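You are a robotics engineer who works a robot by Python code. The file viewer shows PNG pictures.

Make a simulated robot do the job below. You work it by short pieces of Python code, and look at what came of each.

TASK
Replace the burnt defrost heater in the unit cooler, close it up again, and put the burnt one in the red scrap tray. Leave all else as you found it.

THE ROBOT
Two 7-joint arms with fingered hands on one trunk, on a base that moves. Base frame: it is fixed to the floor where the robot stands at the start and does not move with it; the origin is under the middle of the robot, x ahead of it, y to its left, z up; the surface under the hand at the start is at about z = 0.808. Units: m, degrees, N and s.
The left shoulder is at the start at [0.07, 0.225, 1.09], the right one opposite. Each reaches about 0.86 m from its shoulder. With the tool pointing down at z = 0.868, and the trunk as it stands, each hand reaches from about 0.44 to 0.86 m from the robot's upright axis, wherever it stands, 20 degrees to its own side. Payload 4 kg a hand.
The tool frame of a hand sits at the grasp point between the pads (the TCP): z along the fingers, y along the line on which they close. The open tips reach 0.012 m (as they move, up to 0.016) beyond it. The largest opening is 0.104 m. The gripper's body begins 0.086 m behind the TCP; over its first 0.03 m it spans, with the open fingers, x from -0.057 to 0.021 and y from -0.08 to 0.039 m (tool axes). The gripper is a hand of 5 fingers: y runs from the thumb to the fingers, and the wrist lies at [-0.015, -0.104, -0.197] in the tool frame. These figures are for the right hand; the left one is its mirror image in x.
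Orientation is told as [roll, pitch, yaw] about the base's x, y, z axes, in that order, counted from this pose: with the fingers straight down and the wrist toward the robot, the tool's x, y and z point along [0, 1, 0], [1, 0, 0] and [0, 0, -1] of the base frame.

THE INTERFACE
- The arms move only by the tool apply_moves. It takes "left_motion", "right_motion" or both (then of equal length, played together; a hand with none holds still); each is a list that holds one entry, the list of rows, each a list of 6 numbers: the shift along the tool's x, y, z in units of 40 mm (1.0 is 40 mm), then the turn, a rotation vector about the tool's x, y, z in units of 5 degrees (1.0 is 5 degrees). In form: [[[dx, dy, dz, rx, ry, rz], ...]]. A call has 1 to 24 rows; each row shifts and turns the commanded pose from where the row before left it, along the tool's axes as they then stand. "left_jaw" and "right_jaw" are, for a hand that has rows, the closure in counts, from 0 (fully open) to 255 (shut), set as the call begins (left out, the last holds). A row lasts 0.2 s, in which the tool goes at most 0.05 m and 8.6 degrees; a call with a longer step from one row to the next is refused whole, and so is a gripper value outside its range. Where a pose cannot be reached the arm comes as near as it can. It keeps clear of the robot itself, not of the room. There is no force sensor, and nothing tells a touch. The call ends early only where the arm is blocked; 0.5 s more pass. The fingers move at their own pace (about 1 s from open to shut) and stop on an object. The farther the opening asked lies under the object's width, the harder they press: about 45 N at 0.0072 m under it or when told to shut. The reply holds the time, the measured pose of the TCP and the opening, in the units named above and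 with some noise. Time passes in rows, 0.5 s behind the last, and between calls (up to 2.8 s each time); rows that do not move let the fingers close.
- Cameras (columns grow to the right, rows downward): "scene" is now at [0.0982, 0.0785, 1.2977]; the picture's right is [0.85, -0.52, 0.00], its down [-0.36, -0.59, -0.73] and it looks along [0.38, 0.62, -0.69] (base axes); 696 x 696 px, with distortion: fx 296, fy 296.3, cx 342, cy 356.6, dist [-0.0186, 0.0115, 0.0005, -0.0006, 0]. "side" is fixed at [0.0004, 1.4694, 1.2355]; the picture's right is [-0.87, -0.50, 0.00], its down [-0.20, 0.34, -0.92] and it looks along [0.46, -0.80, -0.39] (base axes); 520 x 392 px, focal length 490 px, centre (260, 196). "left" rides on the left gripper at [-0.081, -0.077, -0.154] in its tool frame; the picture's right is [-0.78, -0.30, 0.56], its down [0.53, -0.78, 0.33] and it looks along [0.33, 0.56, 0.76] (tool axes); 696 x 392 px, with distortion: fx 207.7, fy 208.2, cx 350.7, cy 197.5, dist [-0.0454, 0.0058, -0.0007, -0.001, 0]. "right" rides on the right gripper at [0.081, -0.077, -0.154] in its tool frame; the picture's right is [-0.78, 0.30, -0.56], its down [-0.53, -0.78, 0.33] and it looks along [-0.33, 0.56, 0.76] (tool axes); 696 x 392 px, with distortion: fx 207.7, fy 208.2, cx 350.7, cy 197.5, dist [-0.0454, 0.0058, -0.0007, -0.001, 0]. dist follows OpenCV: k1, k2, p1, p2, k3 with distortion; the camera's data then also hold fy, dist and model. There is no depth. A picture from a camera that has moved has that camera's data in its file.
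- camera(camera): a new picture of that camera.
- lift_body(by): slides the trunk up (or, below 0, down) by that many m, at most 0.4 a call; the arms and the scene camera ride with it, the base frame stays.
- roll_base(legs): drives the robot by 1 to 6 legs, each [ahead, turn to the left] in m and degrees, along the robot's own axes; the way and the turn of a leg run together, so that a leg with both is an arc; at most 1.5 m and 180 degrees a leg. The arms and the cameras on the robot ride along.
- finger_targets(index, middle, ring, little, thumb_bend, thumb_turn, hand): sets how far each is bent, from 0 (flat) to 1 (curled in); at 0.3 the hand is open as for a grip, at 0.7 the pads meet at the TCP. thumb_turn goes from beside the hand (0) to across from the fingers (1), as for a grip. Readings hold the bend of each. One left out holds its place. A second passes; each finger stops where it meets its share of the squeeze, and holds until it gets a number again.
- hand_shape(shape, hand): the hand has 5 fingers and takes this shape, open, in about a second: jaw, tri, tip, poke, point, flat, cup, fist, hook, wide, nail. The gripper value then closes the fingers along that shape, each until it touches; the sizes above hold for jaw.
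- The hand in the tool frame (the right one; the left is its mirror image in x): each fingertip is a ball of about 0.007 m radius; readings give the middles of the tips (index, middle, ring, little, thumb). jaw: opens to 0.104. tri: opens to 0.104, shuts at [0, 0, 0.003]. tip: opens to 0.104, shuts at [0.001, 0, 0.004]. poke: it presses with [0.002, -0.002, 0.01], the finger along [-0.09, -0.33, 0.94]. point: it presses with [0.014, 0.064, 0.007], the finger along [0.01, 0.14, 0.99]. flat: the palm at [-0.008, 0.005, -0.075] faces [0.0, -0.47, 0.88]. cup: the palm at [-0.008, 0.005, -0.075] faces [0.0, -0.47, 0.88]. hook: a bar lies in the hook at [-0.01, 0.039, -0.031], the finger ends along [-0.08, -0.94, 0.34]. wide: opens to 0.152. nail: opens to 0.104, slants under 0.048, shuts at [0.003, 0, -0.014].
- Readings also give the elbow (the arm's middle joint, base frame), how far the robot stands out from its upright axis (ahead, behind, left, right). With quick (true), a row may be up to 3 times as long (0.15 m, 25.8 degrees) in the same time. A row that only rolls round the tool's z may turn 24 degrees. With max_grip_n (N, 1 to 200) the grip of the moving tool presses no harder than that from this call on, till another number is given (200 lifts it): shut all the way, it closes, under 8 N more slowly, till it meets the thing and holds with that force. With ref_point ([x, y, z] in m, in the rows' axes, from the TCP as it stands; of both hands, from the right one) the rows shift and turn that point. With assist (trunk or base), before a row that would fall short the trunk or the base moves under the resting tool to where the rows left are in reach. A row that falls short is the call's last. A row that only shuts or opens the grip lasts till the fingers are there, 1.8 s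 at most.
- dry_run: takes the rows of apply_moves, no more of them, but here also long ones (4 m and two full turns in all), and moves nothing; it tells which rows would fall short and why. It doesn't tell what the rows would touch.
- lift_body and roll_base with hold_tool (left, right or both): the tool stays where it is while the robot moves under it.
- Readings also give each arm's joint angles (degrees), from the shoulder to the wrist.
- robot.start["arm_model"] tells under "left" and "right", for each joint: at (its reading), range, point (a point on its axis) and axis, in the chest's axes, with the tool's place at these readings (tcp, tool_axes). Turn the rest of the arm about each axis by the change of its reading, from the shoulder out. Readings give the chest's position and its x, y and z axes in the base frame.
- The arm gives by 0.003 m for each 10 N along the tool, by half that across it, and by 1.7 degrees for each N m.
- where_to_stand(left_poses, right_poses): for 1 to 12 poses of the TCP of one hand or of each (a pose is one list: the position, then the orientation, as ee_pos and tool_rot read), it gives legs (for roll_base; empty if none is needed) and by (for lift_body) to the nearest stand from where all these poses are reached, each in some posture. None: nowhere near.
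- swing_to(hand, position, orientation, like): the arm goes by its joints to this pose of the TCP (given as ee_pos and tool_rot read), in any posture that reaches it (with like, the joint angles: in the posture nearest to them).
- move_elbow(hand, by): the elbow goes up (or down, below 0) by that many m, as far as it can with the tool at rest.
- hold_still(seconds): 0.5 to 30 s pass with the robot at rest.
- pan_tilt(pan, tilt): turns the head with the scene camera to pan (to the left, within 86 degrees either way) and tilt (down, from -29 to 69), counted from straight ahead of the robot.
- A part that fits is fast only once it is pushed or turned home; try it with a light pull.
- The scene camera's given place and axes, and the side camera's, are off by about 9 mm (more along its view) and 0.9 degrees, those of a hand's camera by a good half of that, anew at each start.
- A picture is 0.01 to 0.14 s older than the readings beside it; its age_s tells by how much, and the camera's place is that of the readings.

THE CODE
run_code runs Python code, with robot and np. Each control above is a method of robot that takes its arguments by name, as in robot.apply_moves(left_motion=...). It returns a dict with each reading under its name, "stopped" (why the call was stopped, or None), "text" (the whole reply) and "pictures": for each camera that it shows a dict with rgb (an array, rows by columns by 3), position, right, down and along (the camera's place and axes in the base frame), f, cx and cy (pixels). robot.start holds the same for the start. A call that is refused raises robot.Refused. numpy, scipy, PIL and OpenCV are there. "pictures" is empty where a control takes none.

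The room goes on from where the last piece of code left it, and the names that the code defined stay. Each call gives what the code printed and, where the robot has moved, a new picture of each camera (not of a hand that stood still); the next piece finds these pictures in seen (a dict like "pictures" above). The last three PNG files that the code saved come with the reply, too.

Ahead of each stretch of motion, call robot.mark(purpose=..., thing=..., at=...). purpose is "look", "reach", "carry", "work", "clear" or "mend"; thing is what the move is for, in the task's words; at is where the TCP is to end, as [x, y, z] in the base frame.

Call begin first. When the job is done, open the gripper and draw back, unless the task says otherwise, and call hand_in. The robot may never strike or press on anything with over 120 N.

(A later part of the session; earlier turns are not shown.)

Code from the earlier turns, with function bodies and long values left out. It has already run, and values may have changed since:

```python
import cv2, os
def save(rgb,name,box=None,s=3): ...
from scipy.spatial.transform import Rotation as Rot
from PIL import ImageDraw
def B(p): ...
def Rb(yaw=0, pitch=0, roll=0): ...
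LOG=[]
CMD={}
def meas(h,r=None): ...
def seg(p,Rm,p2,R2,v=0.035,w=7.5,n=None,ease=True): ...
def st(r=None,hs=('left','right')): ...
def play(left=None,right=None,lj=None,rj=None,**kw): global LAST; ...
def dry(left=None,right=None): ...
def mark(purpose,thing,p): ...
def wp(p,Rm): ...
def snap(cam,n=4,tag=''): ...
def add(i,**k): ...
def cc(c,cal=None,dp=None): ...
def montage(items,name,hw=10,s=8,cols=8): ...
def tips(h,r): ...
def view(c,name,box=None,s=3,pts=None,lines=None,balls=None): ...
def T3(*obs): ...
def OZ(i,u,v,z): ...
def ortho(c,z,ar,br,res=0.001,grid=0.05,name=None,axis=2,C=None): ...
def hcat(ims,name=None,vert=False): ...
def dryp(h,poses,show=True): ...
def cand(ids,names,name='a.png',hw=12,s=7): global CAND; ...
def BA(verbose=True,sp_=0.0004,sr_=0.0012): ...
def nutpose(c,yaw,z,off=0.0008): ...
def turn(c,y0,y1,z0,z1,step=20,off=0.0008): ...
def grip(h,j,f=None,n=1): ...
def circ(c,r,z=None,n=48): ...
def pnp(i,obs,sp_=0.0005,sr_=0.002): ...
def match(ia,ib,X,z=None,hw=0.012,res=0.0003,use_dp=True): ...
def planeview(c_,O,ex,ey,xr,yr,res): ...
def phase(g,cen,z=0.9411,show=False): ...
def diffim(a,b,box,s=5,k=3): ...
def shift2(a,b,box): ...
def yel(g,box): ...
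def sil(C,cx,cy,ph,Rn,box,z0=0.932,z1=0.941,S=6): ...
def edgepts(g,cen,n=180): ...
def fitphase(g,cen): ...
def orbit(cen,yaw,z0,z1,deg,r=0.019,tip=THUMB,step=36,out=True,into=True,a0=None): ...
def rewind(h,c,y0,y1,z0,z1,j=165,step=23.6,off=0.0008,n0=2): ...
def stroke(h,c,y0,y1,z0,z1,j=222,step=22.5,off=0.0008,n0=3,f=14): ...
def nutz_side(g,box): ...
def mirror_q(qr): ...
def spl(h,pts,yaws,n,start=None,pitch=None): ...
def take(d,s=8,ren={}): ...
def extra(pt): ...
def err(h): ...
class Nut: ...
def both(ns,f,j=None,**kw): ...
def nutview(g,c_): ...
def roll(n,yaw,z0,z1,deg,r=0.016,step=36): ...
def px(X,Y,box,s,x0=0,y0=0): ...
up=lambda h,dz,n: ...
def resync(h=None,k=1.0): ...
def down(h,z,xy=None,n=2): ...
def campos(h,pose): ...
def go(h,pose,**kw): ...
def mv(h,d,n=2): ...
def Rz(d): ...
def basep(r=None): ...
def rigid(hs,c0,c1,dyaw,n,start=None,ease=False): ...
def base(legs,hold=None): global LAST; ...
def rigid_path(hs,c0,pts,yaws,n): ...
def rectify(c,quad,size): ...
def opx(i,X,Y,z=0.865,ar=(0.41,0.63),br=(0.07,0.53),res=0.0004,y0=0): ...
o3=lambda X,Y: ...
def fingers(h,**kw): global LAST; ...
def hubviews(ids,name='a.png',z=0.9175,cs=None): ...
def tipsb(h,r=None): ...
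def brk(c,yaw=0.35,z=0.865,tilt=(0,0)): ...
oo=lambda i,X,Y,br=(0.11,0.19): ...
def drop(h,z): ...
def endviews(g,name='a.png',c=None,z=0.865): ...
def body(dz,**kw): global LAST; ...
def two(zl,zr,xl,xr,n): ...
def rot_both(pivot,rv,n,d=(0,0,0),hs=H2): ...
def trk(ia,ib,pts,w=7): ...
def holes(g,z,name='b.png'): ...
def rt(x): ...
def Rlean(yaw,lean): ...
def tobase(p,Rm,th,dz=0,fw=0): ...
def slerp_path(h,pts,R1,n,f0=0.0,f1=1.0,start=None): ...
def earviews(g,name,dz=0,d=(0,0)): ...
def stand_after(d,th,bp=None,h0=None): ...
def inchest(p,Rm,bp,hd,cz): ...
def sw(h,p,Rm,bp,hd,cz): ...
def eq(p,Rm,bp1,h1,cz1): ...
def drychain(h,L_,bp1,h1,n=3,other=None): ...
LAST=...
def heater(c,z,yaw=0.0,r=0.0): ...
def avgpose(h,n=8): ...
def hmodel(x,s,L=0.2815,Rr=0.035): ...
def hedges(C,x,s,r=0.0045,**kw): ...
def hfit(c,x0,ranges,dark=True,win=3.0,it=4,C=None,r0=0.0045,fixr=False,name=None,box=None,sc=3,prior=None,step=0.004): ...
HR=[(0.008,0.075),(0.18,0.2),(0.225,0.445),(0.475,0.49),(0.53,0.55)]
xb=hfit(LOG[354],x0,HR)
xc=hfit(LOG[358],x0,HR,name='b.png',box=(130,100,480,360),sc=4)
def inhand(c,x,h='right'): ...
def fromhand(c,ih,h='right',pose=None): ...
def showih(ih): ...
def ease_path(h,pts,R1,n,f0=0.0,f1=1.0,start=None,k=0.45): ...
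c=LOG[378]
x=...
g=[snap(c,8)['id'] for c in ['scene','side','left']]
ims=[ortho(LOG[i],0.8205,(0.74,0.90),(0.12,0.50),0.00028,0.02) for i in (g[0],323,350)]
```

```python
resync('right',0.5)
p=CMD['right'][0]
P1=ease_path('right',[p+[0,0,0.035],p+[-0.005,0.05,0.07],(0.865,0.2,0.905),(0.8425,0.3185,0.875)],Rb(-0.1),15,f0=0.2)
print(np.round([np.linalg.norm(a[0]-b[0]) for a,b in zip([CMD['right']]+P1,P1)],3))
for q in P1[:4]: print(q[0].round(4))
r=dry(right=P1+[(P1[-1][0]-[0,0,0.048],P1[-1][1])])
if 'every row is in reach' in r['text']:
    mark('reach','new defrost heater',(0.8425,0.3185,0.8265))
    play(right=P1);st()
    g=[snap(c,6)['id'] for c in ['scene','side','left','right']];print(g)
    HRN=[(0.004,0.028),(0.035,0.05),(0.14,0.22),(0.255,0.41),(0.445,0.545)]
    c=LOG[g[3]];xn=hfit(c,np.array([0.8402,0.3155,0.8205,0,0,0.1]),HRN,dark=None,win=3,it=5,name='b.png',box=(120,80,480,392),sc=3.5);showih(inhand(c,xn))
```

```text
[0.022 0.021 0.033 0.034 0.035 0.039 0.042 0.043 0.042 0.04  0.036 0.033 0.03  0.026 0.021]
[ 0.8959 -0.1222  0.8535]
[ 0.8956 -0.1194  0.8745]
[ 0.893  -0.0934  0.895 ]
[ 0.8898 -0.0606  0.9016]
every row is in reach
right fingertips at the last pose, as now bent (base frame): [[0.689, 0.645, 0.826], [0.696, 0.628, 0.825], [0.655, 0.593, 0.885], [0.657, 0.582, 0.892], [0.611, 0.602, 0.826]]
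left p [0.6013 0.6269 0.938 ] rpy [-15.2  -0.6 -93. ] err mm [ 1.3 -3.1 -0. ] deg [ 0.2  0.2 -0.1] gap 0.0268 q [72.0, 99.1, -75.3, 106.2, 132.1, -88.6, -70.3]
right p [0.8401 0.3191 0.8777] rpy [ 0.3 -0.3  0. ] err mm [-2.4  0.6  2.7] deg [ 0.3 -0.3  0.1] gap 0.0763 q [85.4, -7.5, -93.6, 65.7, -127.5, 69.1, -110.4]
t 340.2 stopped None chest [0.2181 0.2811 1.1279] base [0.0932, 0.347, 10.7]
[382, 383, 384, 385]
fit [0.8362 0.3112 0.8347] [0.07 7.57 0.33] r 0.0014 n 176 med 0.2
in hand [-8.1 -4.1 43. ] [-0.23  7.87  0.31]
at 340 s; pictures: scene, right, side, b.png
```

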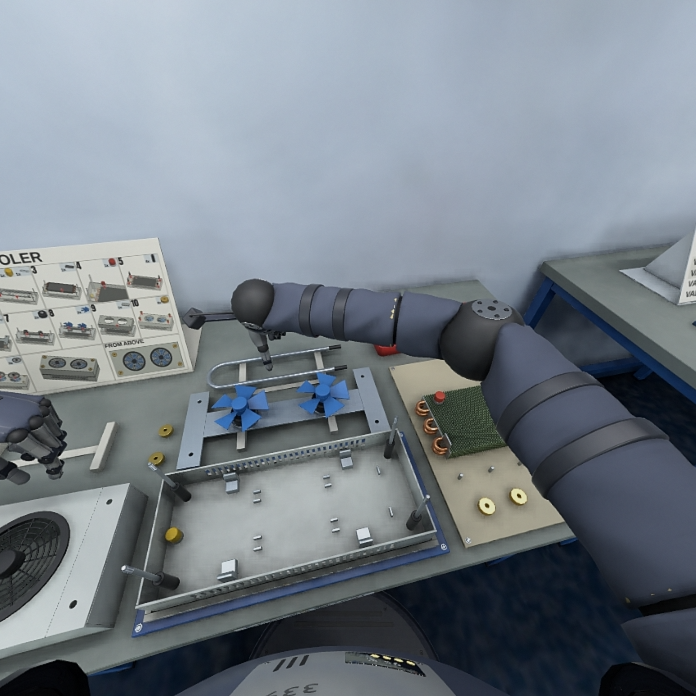

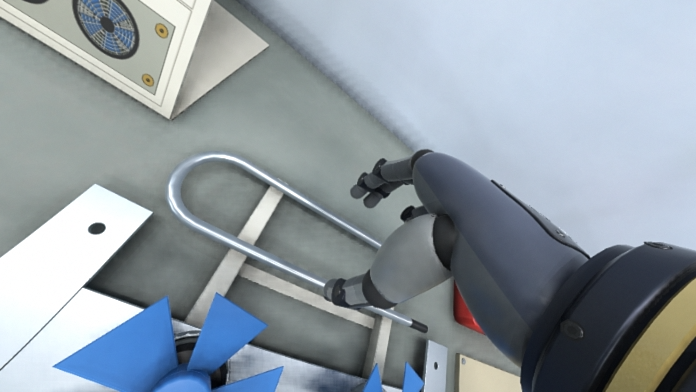

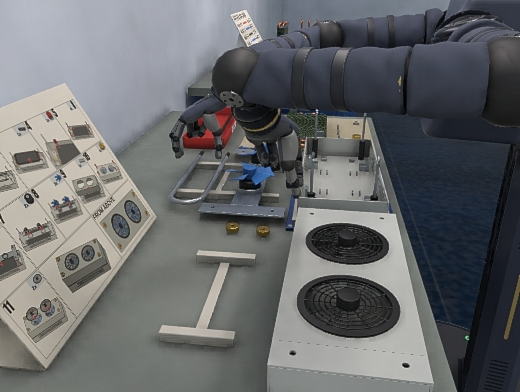

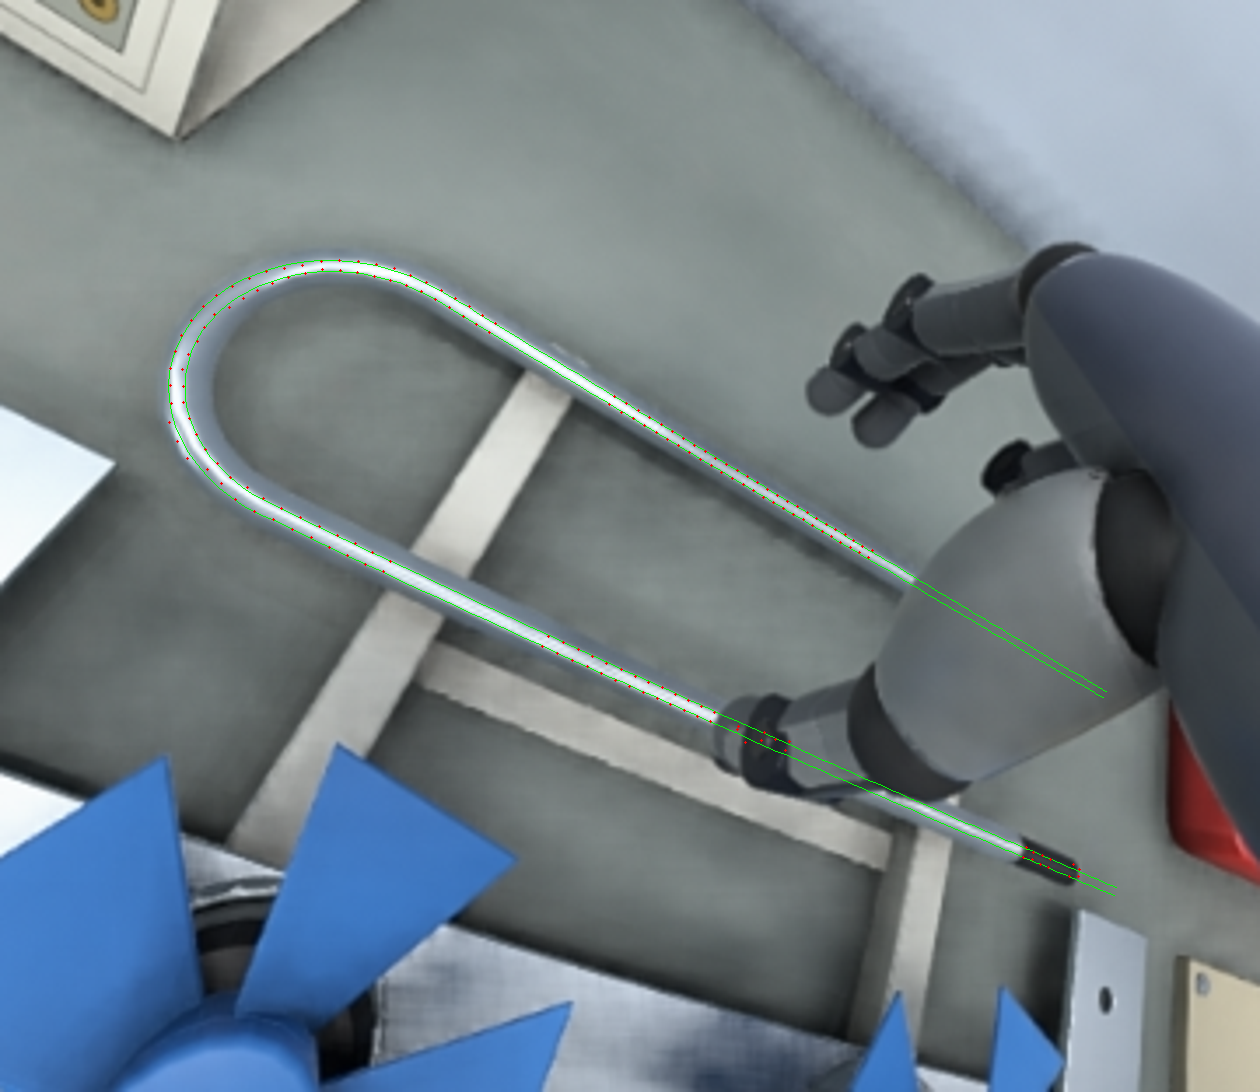

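```python
def hfitb(c,x0,ranges,**kw):
    d=dict(c);f=c['rgb'].astype(float);G=np.clip(128-8*(f[...,2]-f[...,1]),0,255)
    d2=dict(c);d2['rgb']=np.repeat(G[...,None],3,2)
    name=kw.pop('name',None);box=kw.pop('box',None);sc=kw.pop('sc',3)
    x=hfit(d2,np.array(x0[:6]),ranges,dark=True,**kw)
    if name:
        C=cc(c);im=view(c,None,box,sc);dr=ImageDraw.Draw(im);ss=np.arange(0,0.673,0.003)
        for E in hedges(C,x,ss,0.0045)[:2]:
            pts=(E-box[:2]+0.5)*sc-0.5
            for p_ in pts[::2]: dr.ellipse([p_[0]-1,p_[1]-1,p_[0]+1,p_[1]+1],fill=(255,0,0))
        im.save(name)
    return x
c=LOG[385];f=c['rgb'].astype(float);save(np.clip(128+8*(f[...,2]-f[...,1]),0,255).astype('u1'),'a.png',(120,80,480,392),3)
HRN=[(0.035,0.05),(0.16,0.22),(0.255,0.41),(0.445,0.545)]
xn=hfitb(c,np.array([0.8402,0.3155,0.8205,0,0,0.1]),HRN,win=3,it=5,name='b.png',box=(120,80,480,392),sc=3.5);showih(inhand(c,xn))
```

```text
fit [0.8402 0.3145 0.8217] [-0.37 -0.04  0.04] r 0.0049 n 168 med 0.2
in hand [-4.9 -0.2 56. ] [-0.67  0.26  0.04]
at 340 s; pictures: a.png, b.png
```

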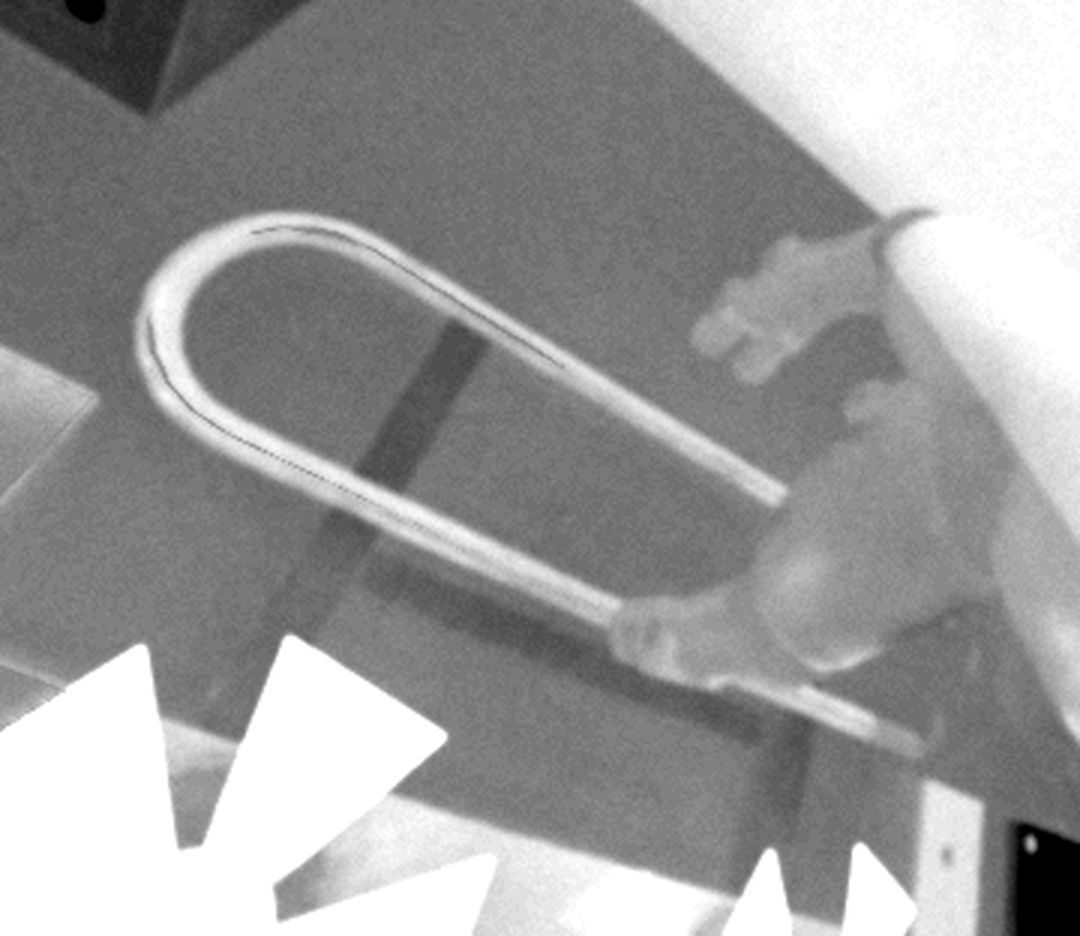

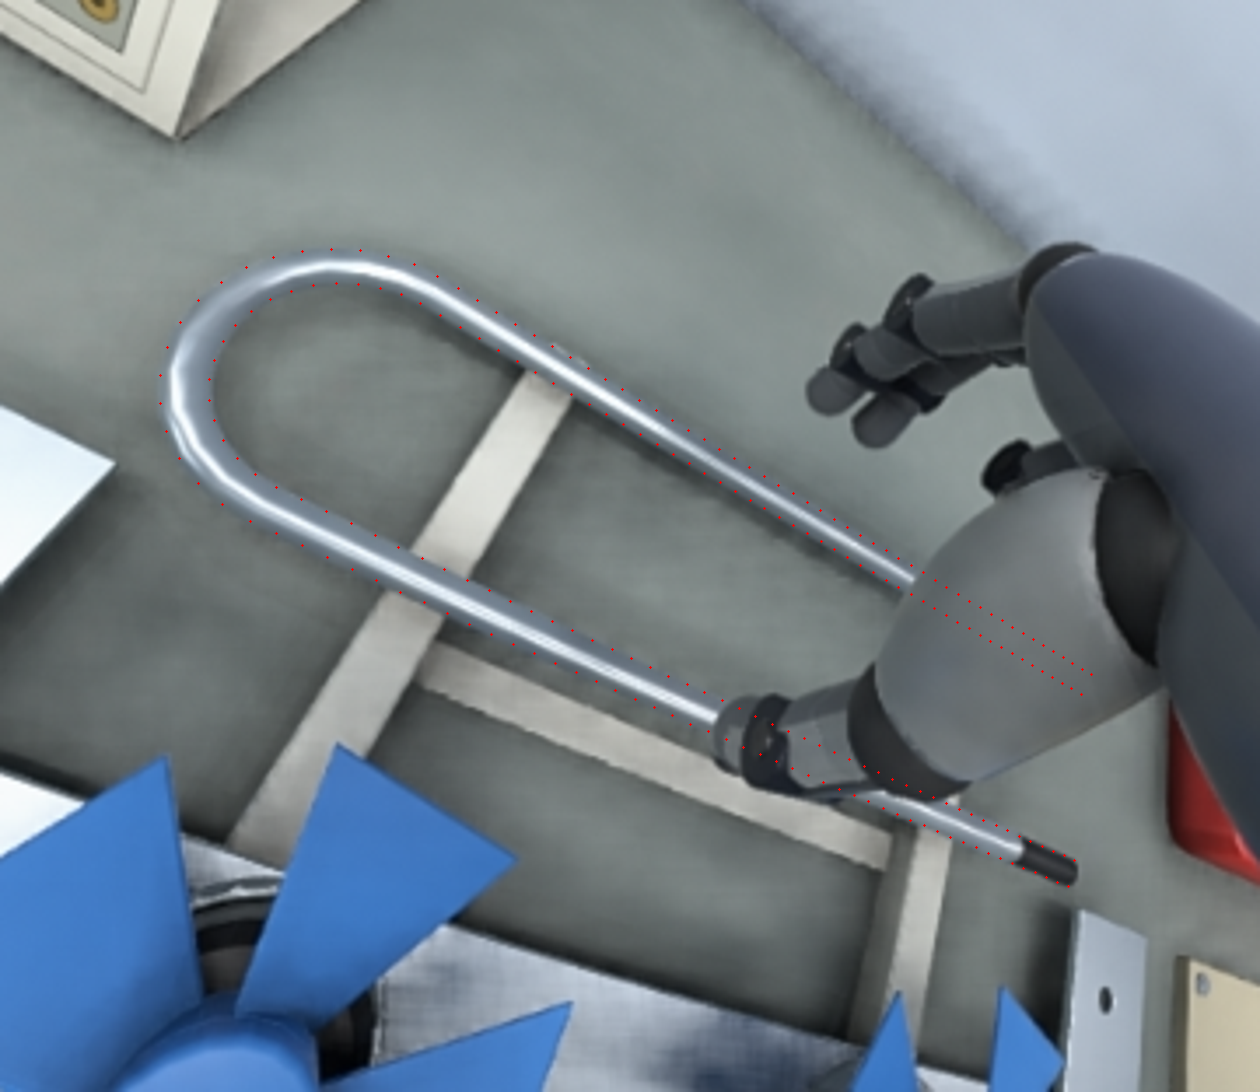

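```python
ih=inhand(c,xn);_,Rm=meas('right',c['r'])
d=Rm@(ih[0]-np.array([-0.0035,-0.002,0.0055]));print(d)
p=CMD['right'][0]
play(right=down('right',p[2]+d[2],p[:2]+d[:2],n=3),rj=20);st(hs=['right'])
c1=snap('right',6)
HRG=[(0.035,0.075),(0.185,0.22),(0.255,0.41),(0.445,0.49),(0.53,0.55)]
x1=hfitb(c1,xn,HRG,win=3,it=5,name='a.png',box=(120,80,480,392),sc=3);showih(inhand(c1,x1))
```

```text
[ 0.0021 -0.0011 -0.0505]
right p [0.8421 0.3182 0.8268] rpy [ 0.4 -0.3 -0.1] err mm [-2.5  0.9  2.3] deg [ 0.4 -0.3  0. ] gap 0.0955 q [79.0, -8.3, -93.6, 62.5, -133.4, 66.3, -110.7]
t 341.5 stopped None chest [0.2191 0.282  1.1262] base [0.0932, 0.347, 10.7]
fit [0.8383 0.3124 0.8239] [-0.06  2.9   0.14] r 0.0047 n 151 med 0.2
in hand [-5.9 -3.8  2.9] [-0.46  3.2   0.23]
at 341 s; pictures: scene, right, side, a.png
```

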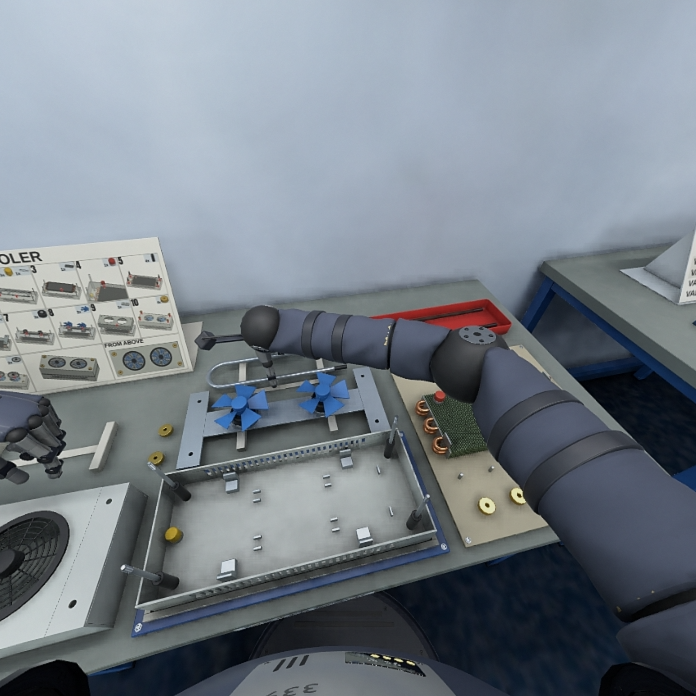

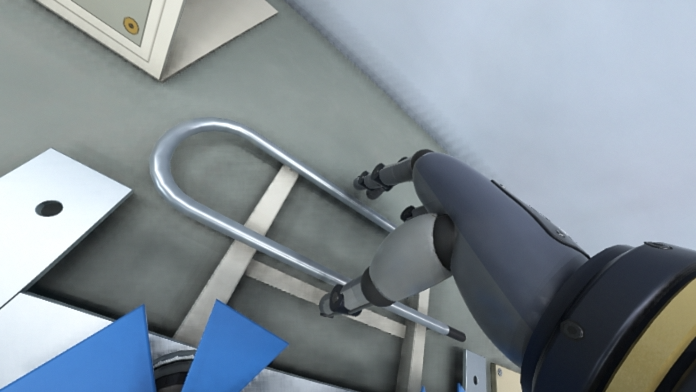

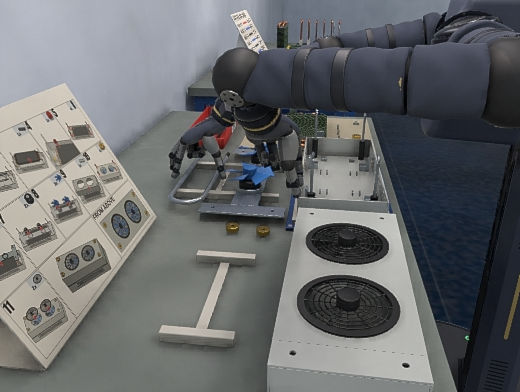

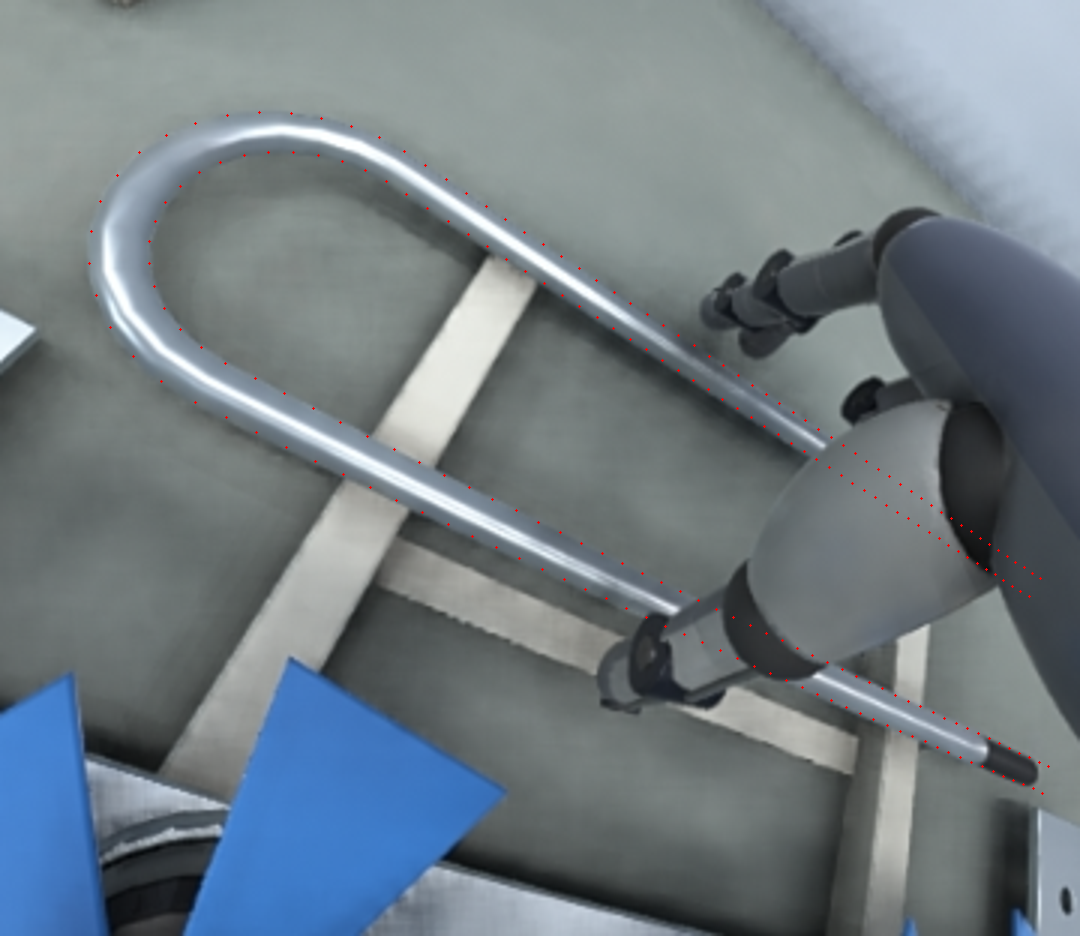

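```python
x1=hfitb(c1,np.r_[xn[:3],0,0.3,0],HRG,win=3,it=5,prior=np.array([0,0,0,0,30,0]));showih(inhand(c1,x1))
play(right=[CMD['right']],rj=255,max_grip_n=20);st(hs=['right']);print(LAST['right_fingertips'])
c2=snap('right',6);x2=hfitb(c2,np.r_[x1[:3],0,0.3,0],HRG,win=3,it=5,prior=np.array([0,0,0,0,30,0]));showih(inhand(c2,x2))
mark('carry','new defrost heater',(0.5205,0.318,0.824))
play(right=mv('right',(0,0,0.015),3));st(hs=['right']);print(LAST['right_fingertips'])
c3=snap('right',6);x3=hfitb(c3,fromhand(c3,inhand(c2,x2)),HRG,win=4,it=6,prior=np.array([0,0,0,0,1,0]),name='a.png',box=(120,80,480,392),sc=3);IHN=inhand(c3,x3);showih(IHN)
print(c1['id'],c2['id'],c3['id'])
```

```text
fit [0.8396 0.3141 0.8203] [-0.21  0.3   0.11] r 0.0048 n 152 med 0.2
in hand [-4.2 -2.6  6.4] [-0.61  0.6   0.21]
right p [0.842  0.3179 0.8269] rpy [ 0.4 -0.3 -0.1] err mm [-2.6  0.5  2.4] deg [ 0.4 -0.3  0. ] gap 0.0768 q [79.0, -8.3, -93.6, 62.5, -133.5, 66.3, -110.7]
t 343.8 stopped None chest [0.2195 0.2821 1.1262] base [0.0932, 0.347, 10.7]
[[0.008, 0.0415, 0.0032], [-0.0089, 0.0419, 0.0044], [-0.0254, -0.0074, -0.0613], [-0.0369, -0.0075, -0.0663], [0.0003, -0.0463, 0.0043]]
fit [0.8411 0.3139 0.8213] [-0.09  0.3  -0.06] r 0.0048 n 152 med 0.2
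in hand [-4.  -0.9  5.5] [-0.49  0.6   0.04]
right p [0.8432 0.3184 0.8411] rpy [ 0.4 -0.2 -0.1] err mm [-1.4  1.1  1.6] deg [ 0.4 -0.2  0. ] gap 0.0777 q [80.4, -8.1, -92.9, 63.3, -132.3, 67.4, -111.1]
t 344.8 stopped None chest [0.2194 0.2821 1.1262] base [0.0932, 0.347, 10.7]
[[0.008, 0.0415, 0.0032], [-0.0089, 0.0419, 0.0044], [-0.0249, -0.0042, -0.0653], [-0.0367, -0.0049, -0.0709], [0.0003, -0.0463, 0.0043]]
fit [0.8406 0.3147 0.8362] [ 0.76  0.69 -0.18] r 0.0048 n 151 med 0.2
in hand [-3.8 -2.6  4.8] [ 0.36  0.89 -0.08]
386 387 388
at 345 s; pictures: scene, right, side, a.png
```

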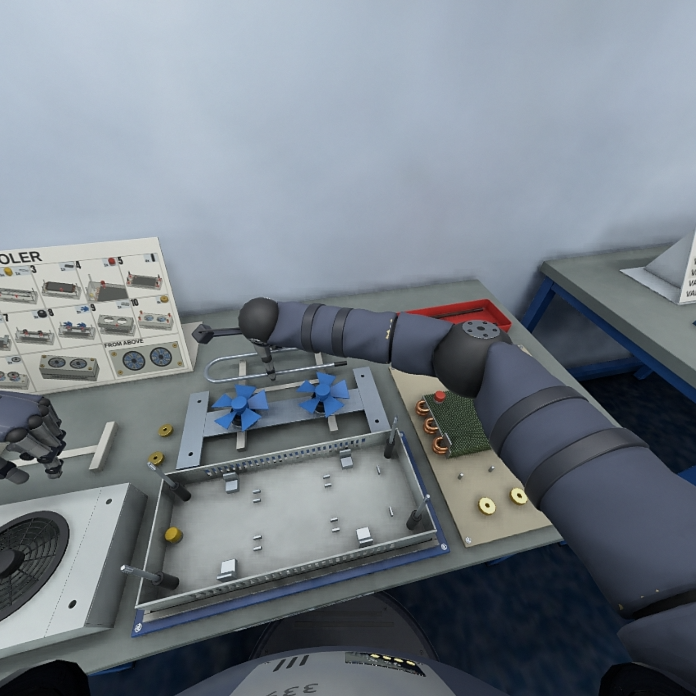

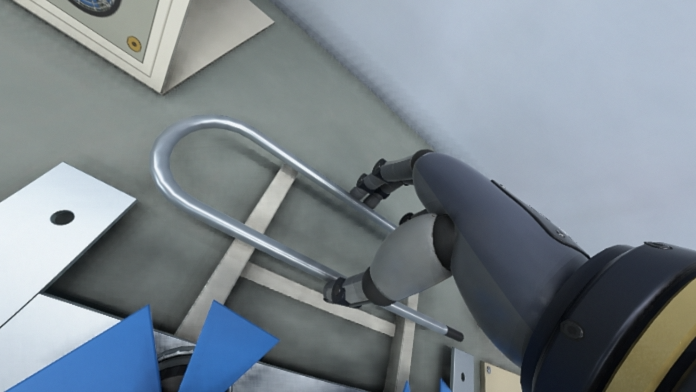

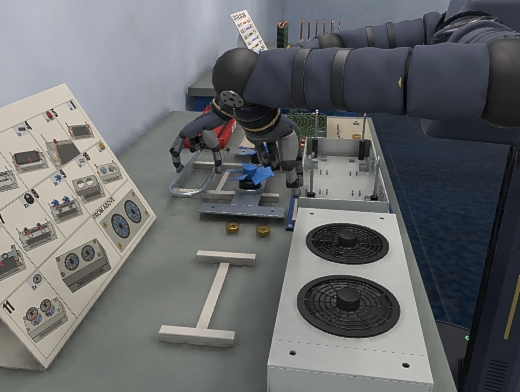

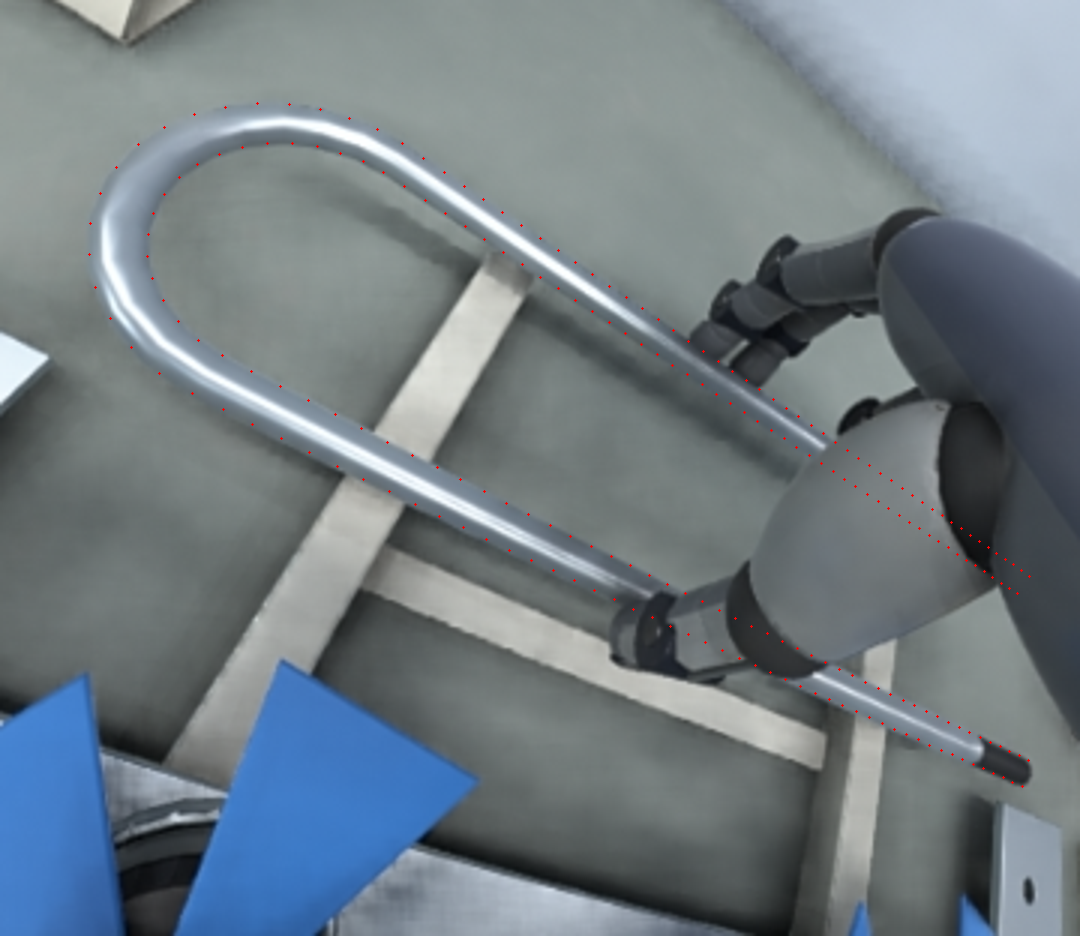

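```python
body(0.10)
resync('right',0.6)
p=CMD['right'][0]
P1=ease_path('right',[(0.78,0.3185,0.968),(0.62,0.3185,0.975),(0.545,0.3188,0.965),(0.5225,0.319,0.92),(0.5223,0.319,0.85)],Rb(0.1),16,f0=0.1,f1=0.7)
print(np.round([np.linalg.norm(a[0]-b[0]) for a,b in zip([CMD['right']]+P1,P1)],3))
for q in P1[6:]: print(q[0].round(4))
r=dry(right=P1+[(P1[-1][0]-[0,0,0.027],P1[-1][1])])
if 'every row is in reach' in r['text']:
    play(right=P1);st()
    g=[snap(c,6)['id'] for c in ['scene','side','left','right']];print(g)
    c=LOG[g[3]];x=hfitb(c,fromhand(c,IHN),HRG,win=3,it=5,prior=np.array([0,0,0,0,1,0]),name='a.png',box=(120,80,480,392),sc=3.5);showih(inhand(c,x))
```

```text
[0.017 0.021 0.023 0.026 0.029 0.031 0.033 0.034 0.034 0.036 0.026 0.03  0.027 0.023 0.02  0.017]
[0.6707 0.3185 0.9743]
[0.637  0.3185 0.9749]
[0.6027 0.3185 0.9745]
[0.5671 0.3187 0.9706]
[0.5422 0.3188 0.9634]
[0.5261 0.319  0.9376]
[0.5224 0.319  0.9106]
[0.5224 0.319  0.8876]
[0.5223 0.319  0.8672]
[0.5223 0.319  0.85  ]
every row is in reach
right fingertips at the last pose, as now bent (base frame): [[0.393, 0.519, 0.819], [0.4, 0.503, 0.819], [0.364, 0.47, 0.888], [0.367, 0.458, 0.893], [0.315, 0.477, 0.818]]
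left p [0.6004 0.6262 1.0383] rpy [-15.2  -0.7 -92.9] err mm [ 0.4 -3.8  0.3] deg [ 0.1  0.2 -0. ] gap 0.0268 q [72.9, 99.0, -75.8, 106.2, 132.0, -88.9, -70.0]
right p [0.5215 0.3175 0.8483] rpy [ 0.1 -0.4  0.4] err mm [-0.8 -1.5 -1.7] deg [ 0.1 -0.4  0.3] gap 0.0776 q [63.1, -1.6, -111.0, 119.2, -157.7, 102.2, -68.6]
t 350.3 stopped None chest [0.2191 0.2817 1.228 ] base [0.0932, 0.347, 10.7]
[389, 390, 391, 392]
fit [0.5193 0.3131 0.8439] [0.39 0.6  0.5 ] r 0.0047 n 151 med 0.2
in hand [-4.4 -2.2  4.4] [0.29 0.99 0.1 ]
at 350 s; pictures: scene, right, left, side, a.png
```

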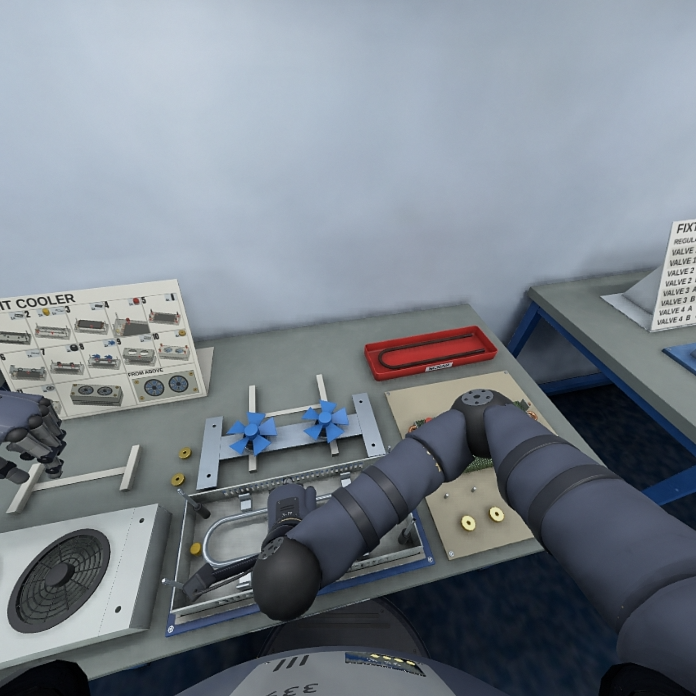

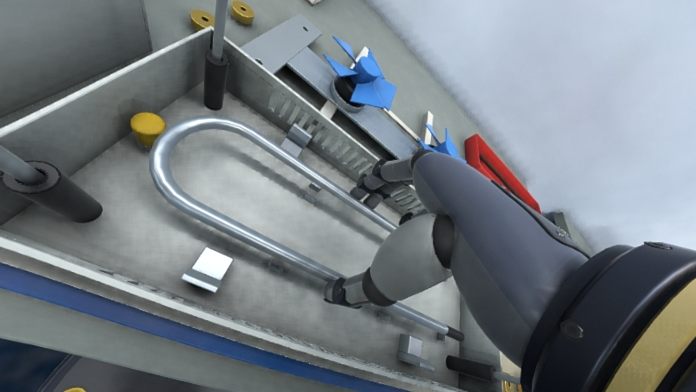

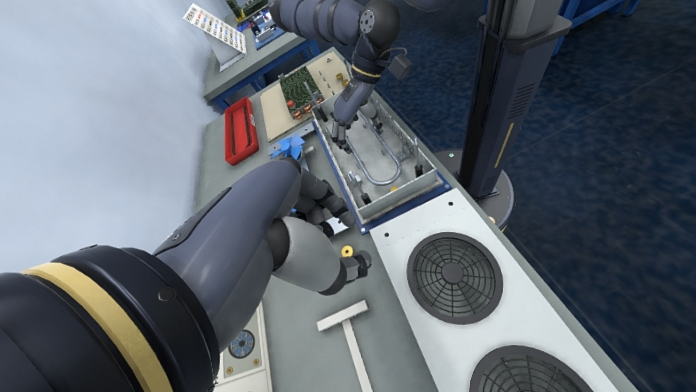

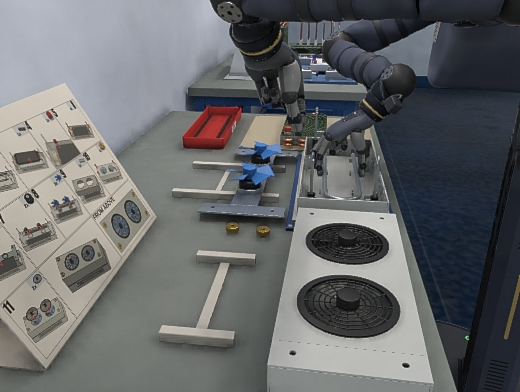

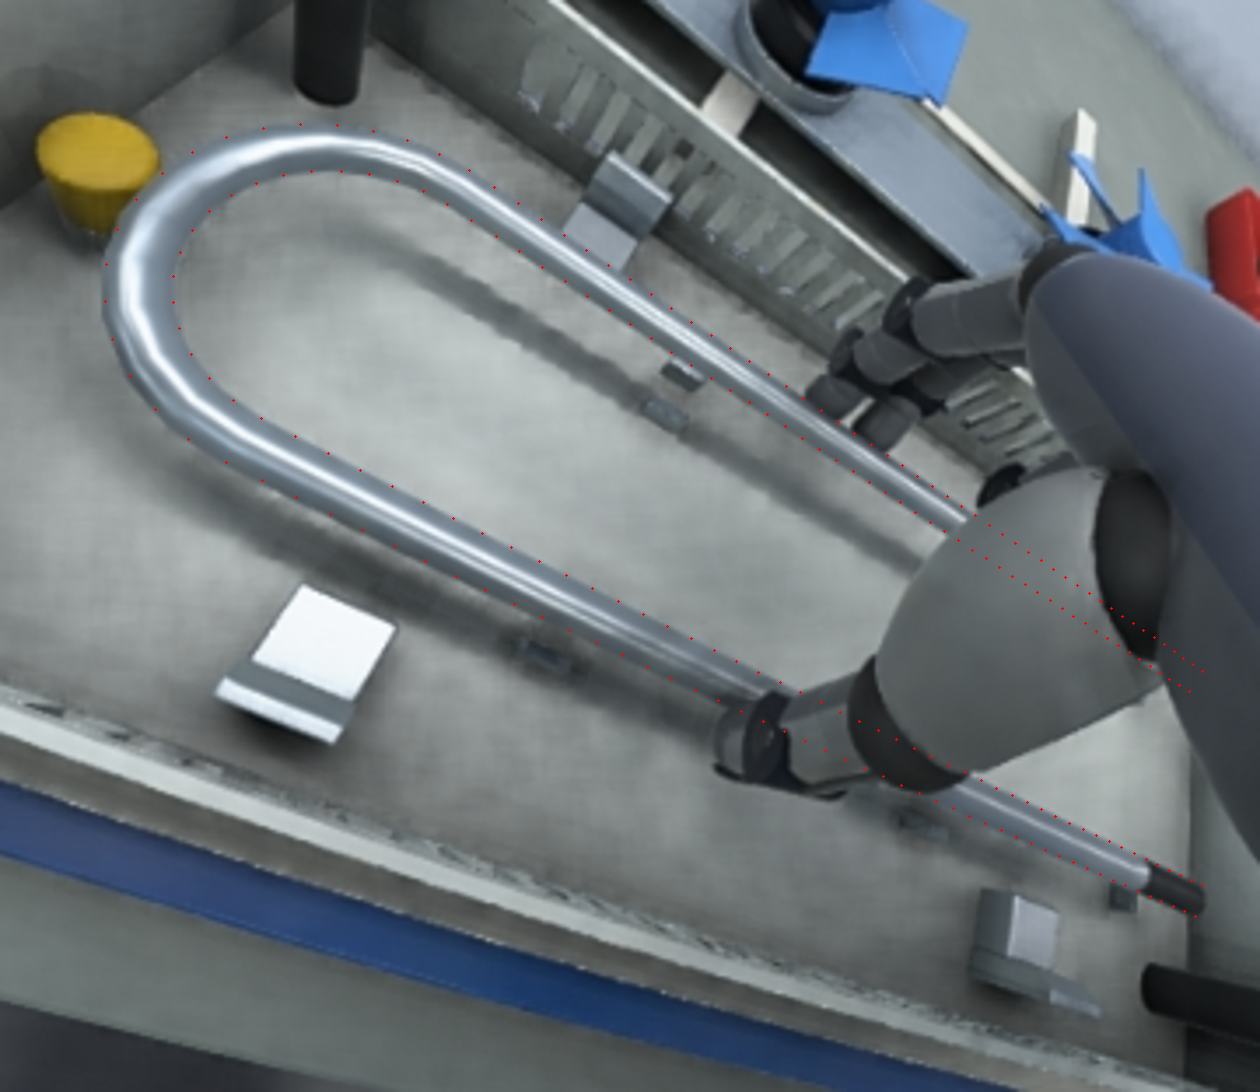

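```python
def oshift(ia,ib,z,ar,br,res=0.0002):
    A=np.array(ortho(LOG[ia],z,ar,br,res,0)).astype('f4').mean(2);Bm=np.array(ortho(LOG[ib],z,ar,br,res,0)).astype('f4').mean(2)
    Wm=np.eye(2,3,dtype='f4');v,Wm=cv2.findTransformECC(A,Bm,Wm,cv2.MOTION_TRANSLATION,(3,200,1e-6),None,5)
    return np.array([-Wm[1,2],-Wm[0,2]])*res*1000,round(v,3)
for ref in (354,358):
    print(ref,'FL block',oshift(ref,392,0.823,(0.456,0.476),(0.385,0.415)),'FR block',oshift(ref,392,0.823,(0.456,0.474),(0.185,0.212)))
hcat([ortho(LOG[i],0.823,(0.44,0.50),(0.13,0.42),0.0002,0.01) for i in (354,358,392)],'a.png',vert=True)
print(xb,xc,x)
```

```text
354 FL block (array([-0.1067, -0.0555], dtype=float32), 0.933) FR block (array([ 0.0145, -0.11  ], dtype=float32), 0.979)
358 FL block (array([-0.8635, -0.4949], dtype=float32), 0.945) FR block (array([-0.9336,  0.8178], dtype=float32), 0.989)
[0.52   0.3135 0.8177 0.0339 0.7051 0.1043 0.0048] [ 0.5193  0.314   0.8187 -0.0295  0.6585  0.1051  0.0048] [0.5193 0.3131 0.8439 0.3867 0.5959 0.5025 0.0047]
at 350 s; pictures: a.png
```

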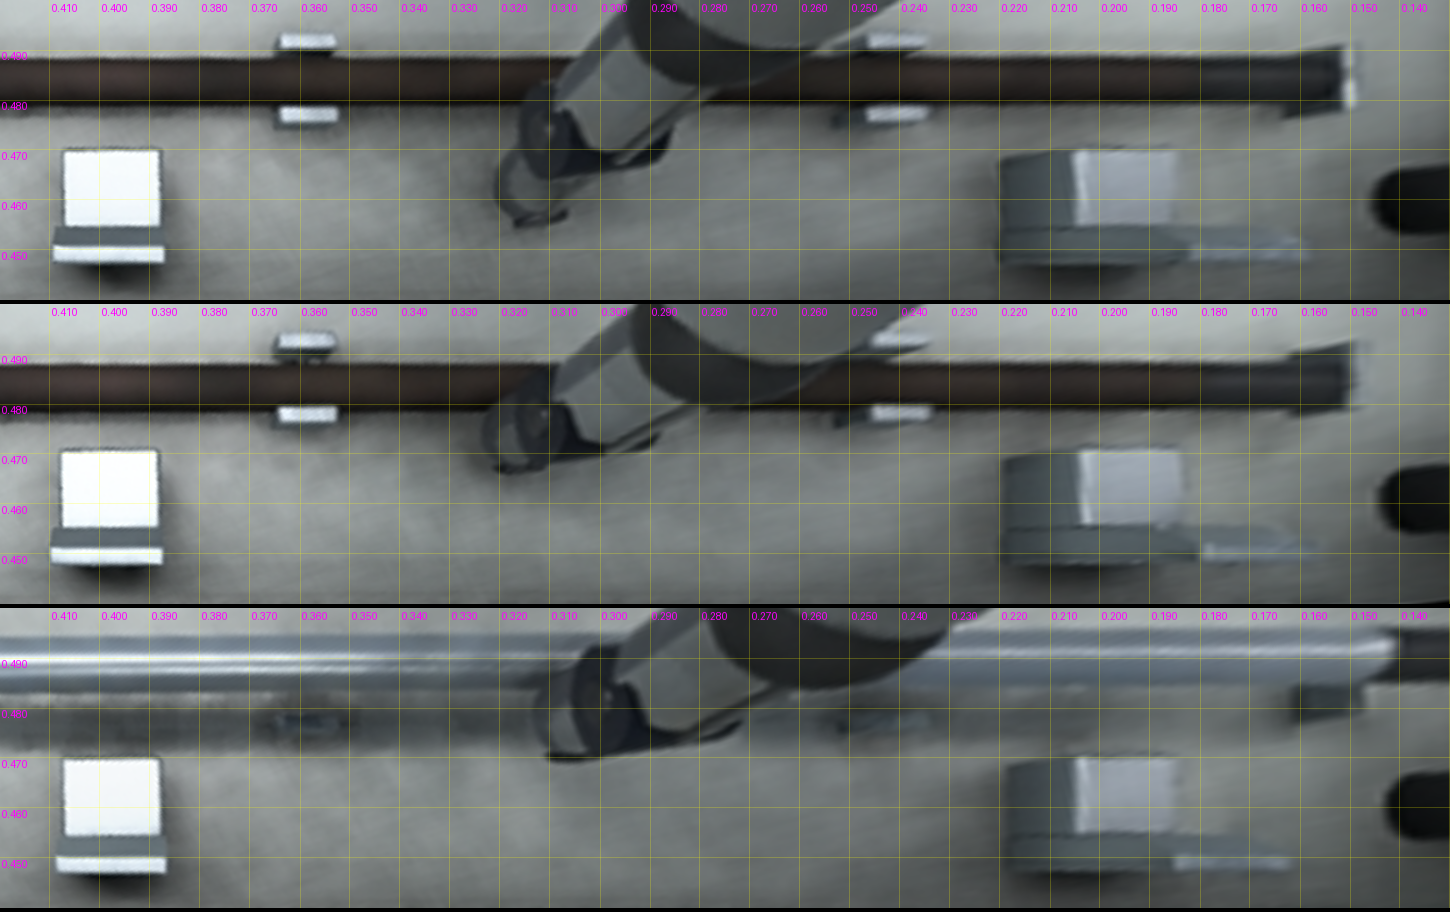

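```python
p,Rm=CMD['right']
Q=Rot.from_rotvec([-0.3,0,-0.4],degrees=True).as_matrix()
play(right=seg(p,Rm,p+[0.0004,0.0017,-0.014],Q@Rm,n=3));st(hs=['right'])
c=snap('right',6);x=hfitb(c,fromhand(c,IHN),HRG,win=3,it=5,prior=np.array([0,0,0,0,1,0]),name='a.png',box=(120,80,480,392),sc=3.5);showih(inhand(c,x))
print(c['id'],'FL block',oshift(354,c['id'],0.823,(0.456,0.476),(0.385,0.415)),'FR block',oshift(354,c['id'],0.823,(0.456,0.474),(0.185,0.212)))
```

```text
right p [0.5226 0.3206 0.8353] rpy [ 0.1 -0.5 -0.3] err mm [-0.1 -0.1 -0.7] deg [ 0.4 -0.5  0. ] gap 0.0776 q [60.6, -1.4, -111.4, 117.3, -160.1, 101.6, -69.4]
t 351.3 stopped None chest [0.219  0.2815 1.2278] base [0.0932, 0.347, 10.7]
fit [0.5195 0.3149 0.83  ] [ 0.29  0.5  -0.14] r 0.0047 n 152 med 0.2
in hand [-5.7 -3.1  5.2] [0.19 1.   0.16]
393 FL block (array([-0.011 , -0.3204], dtype=float32), 0.975) FR block (array([ 0.1023, -0.5616], dtype=float32), 0.982)
at 351 s; pictures: scene, right, side, a.png
```

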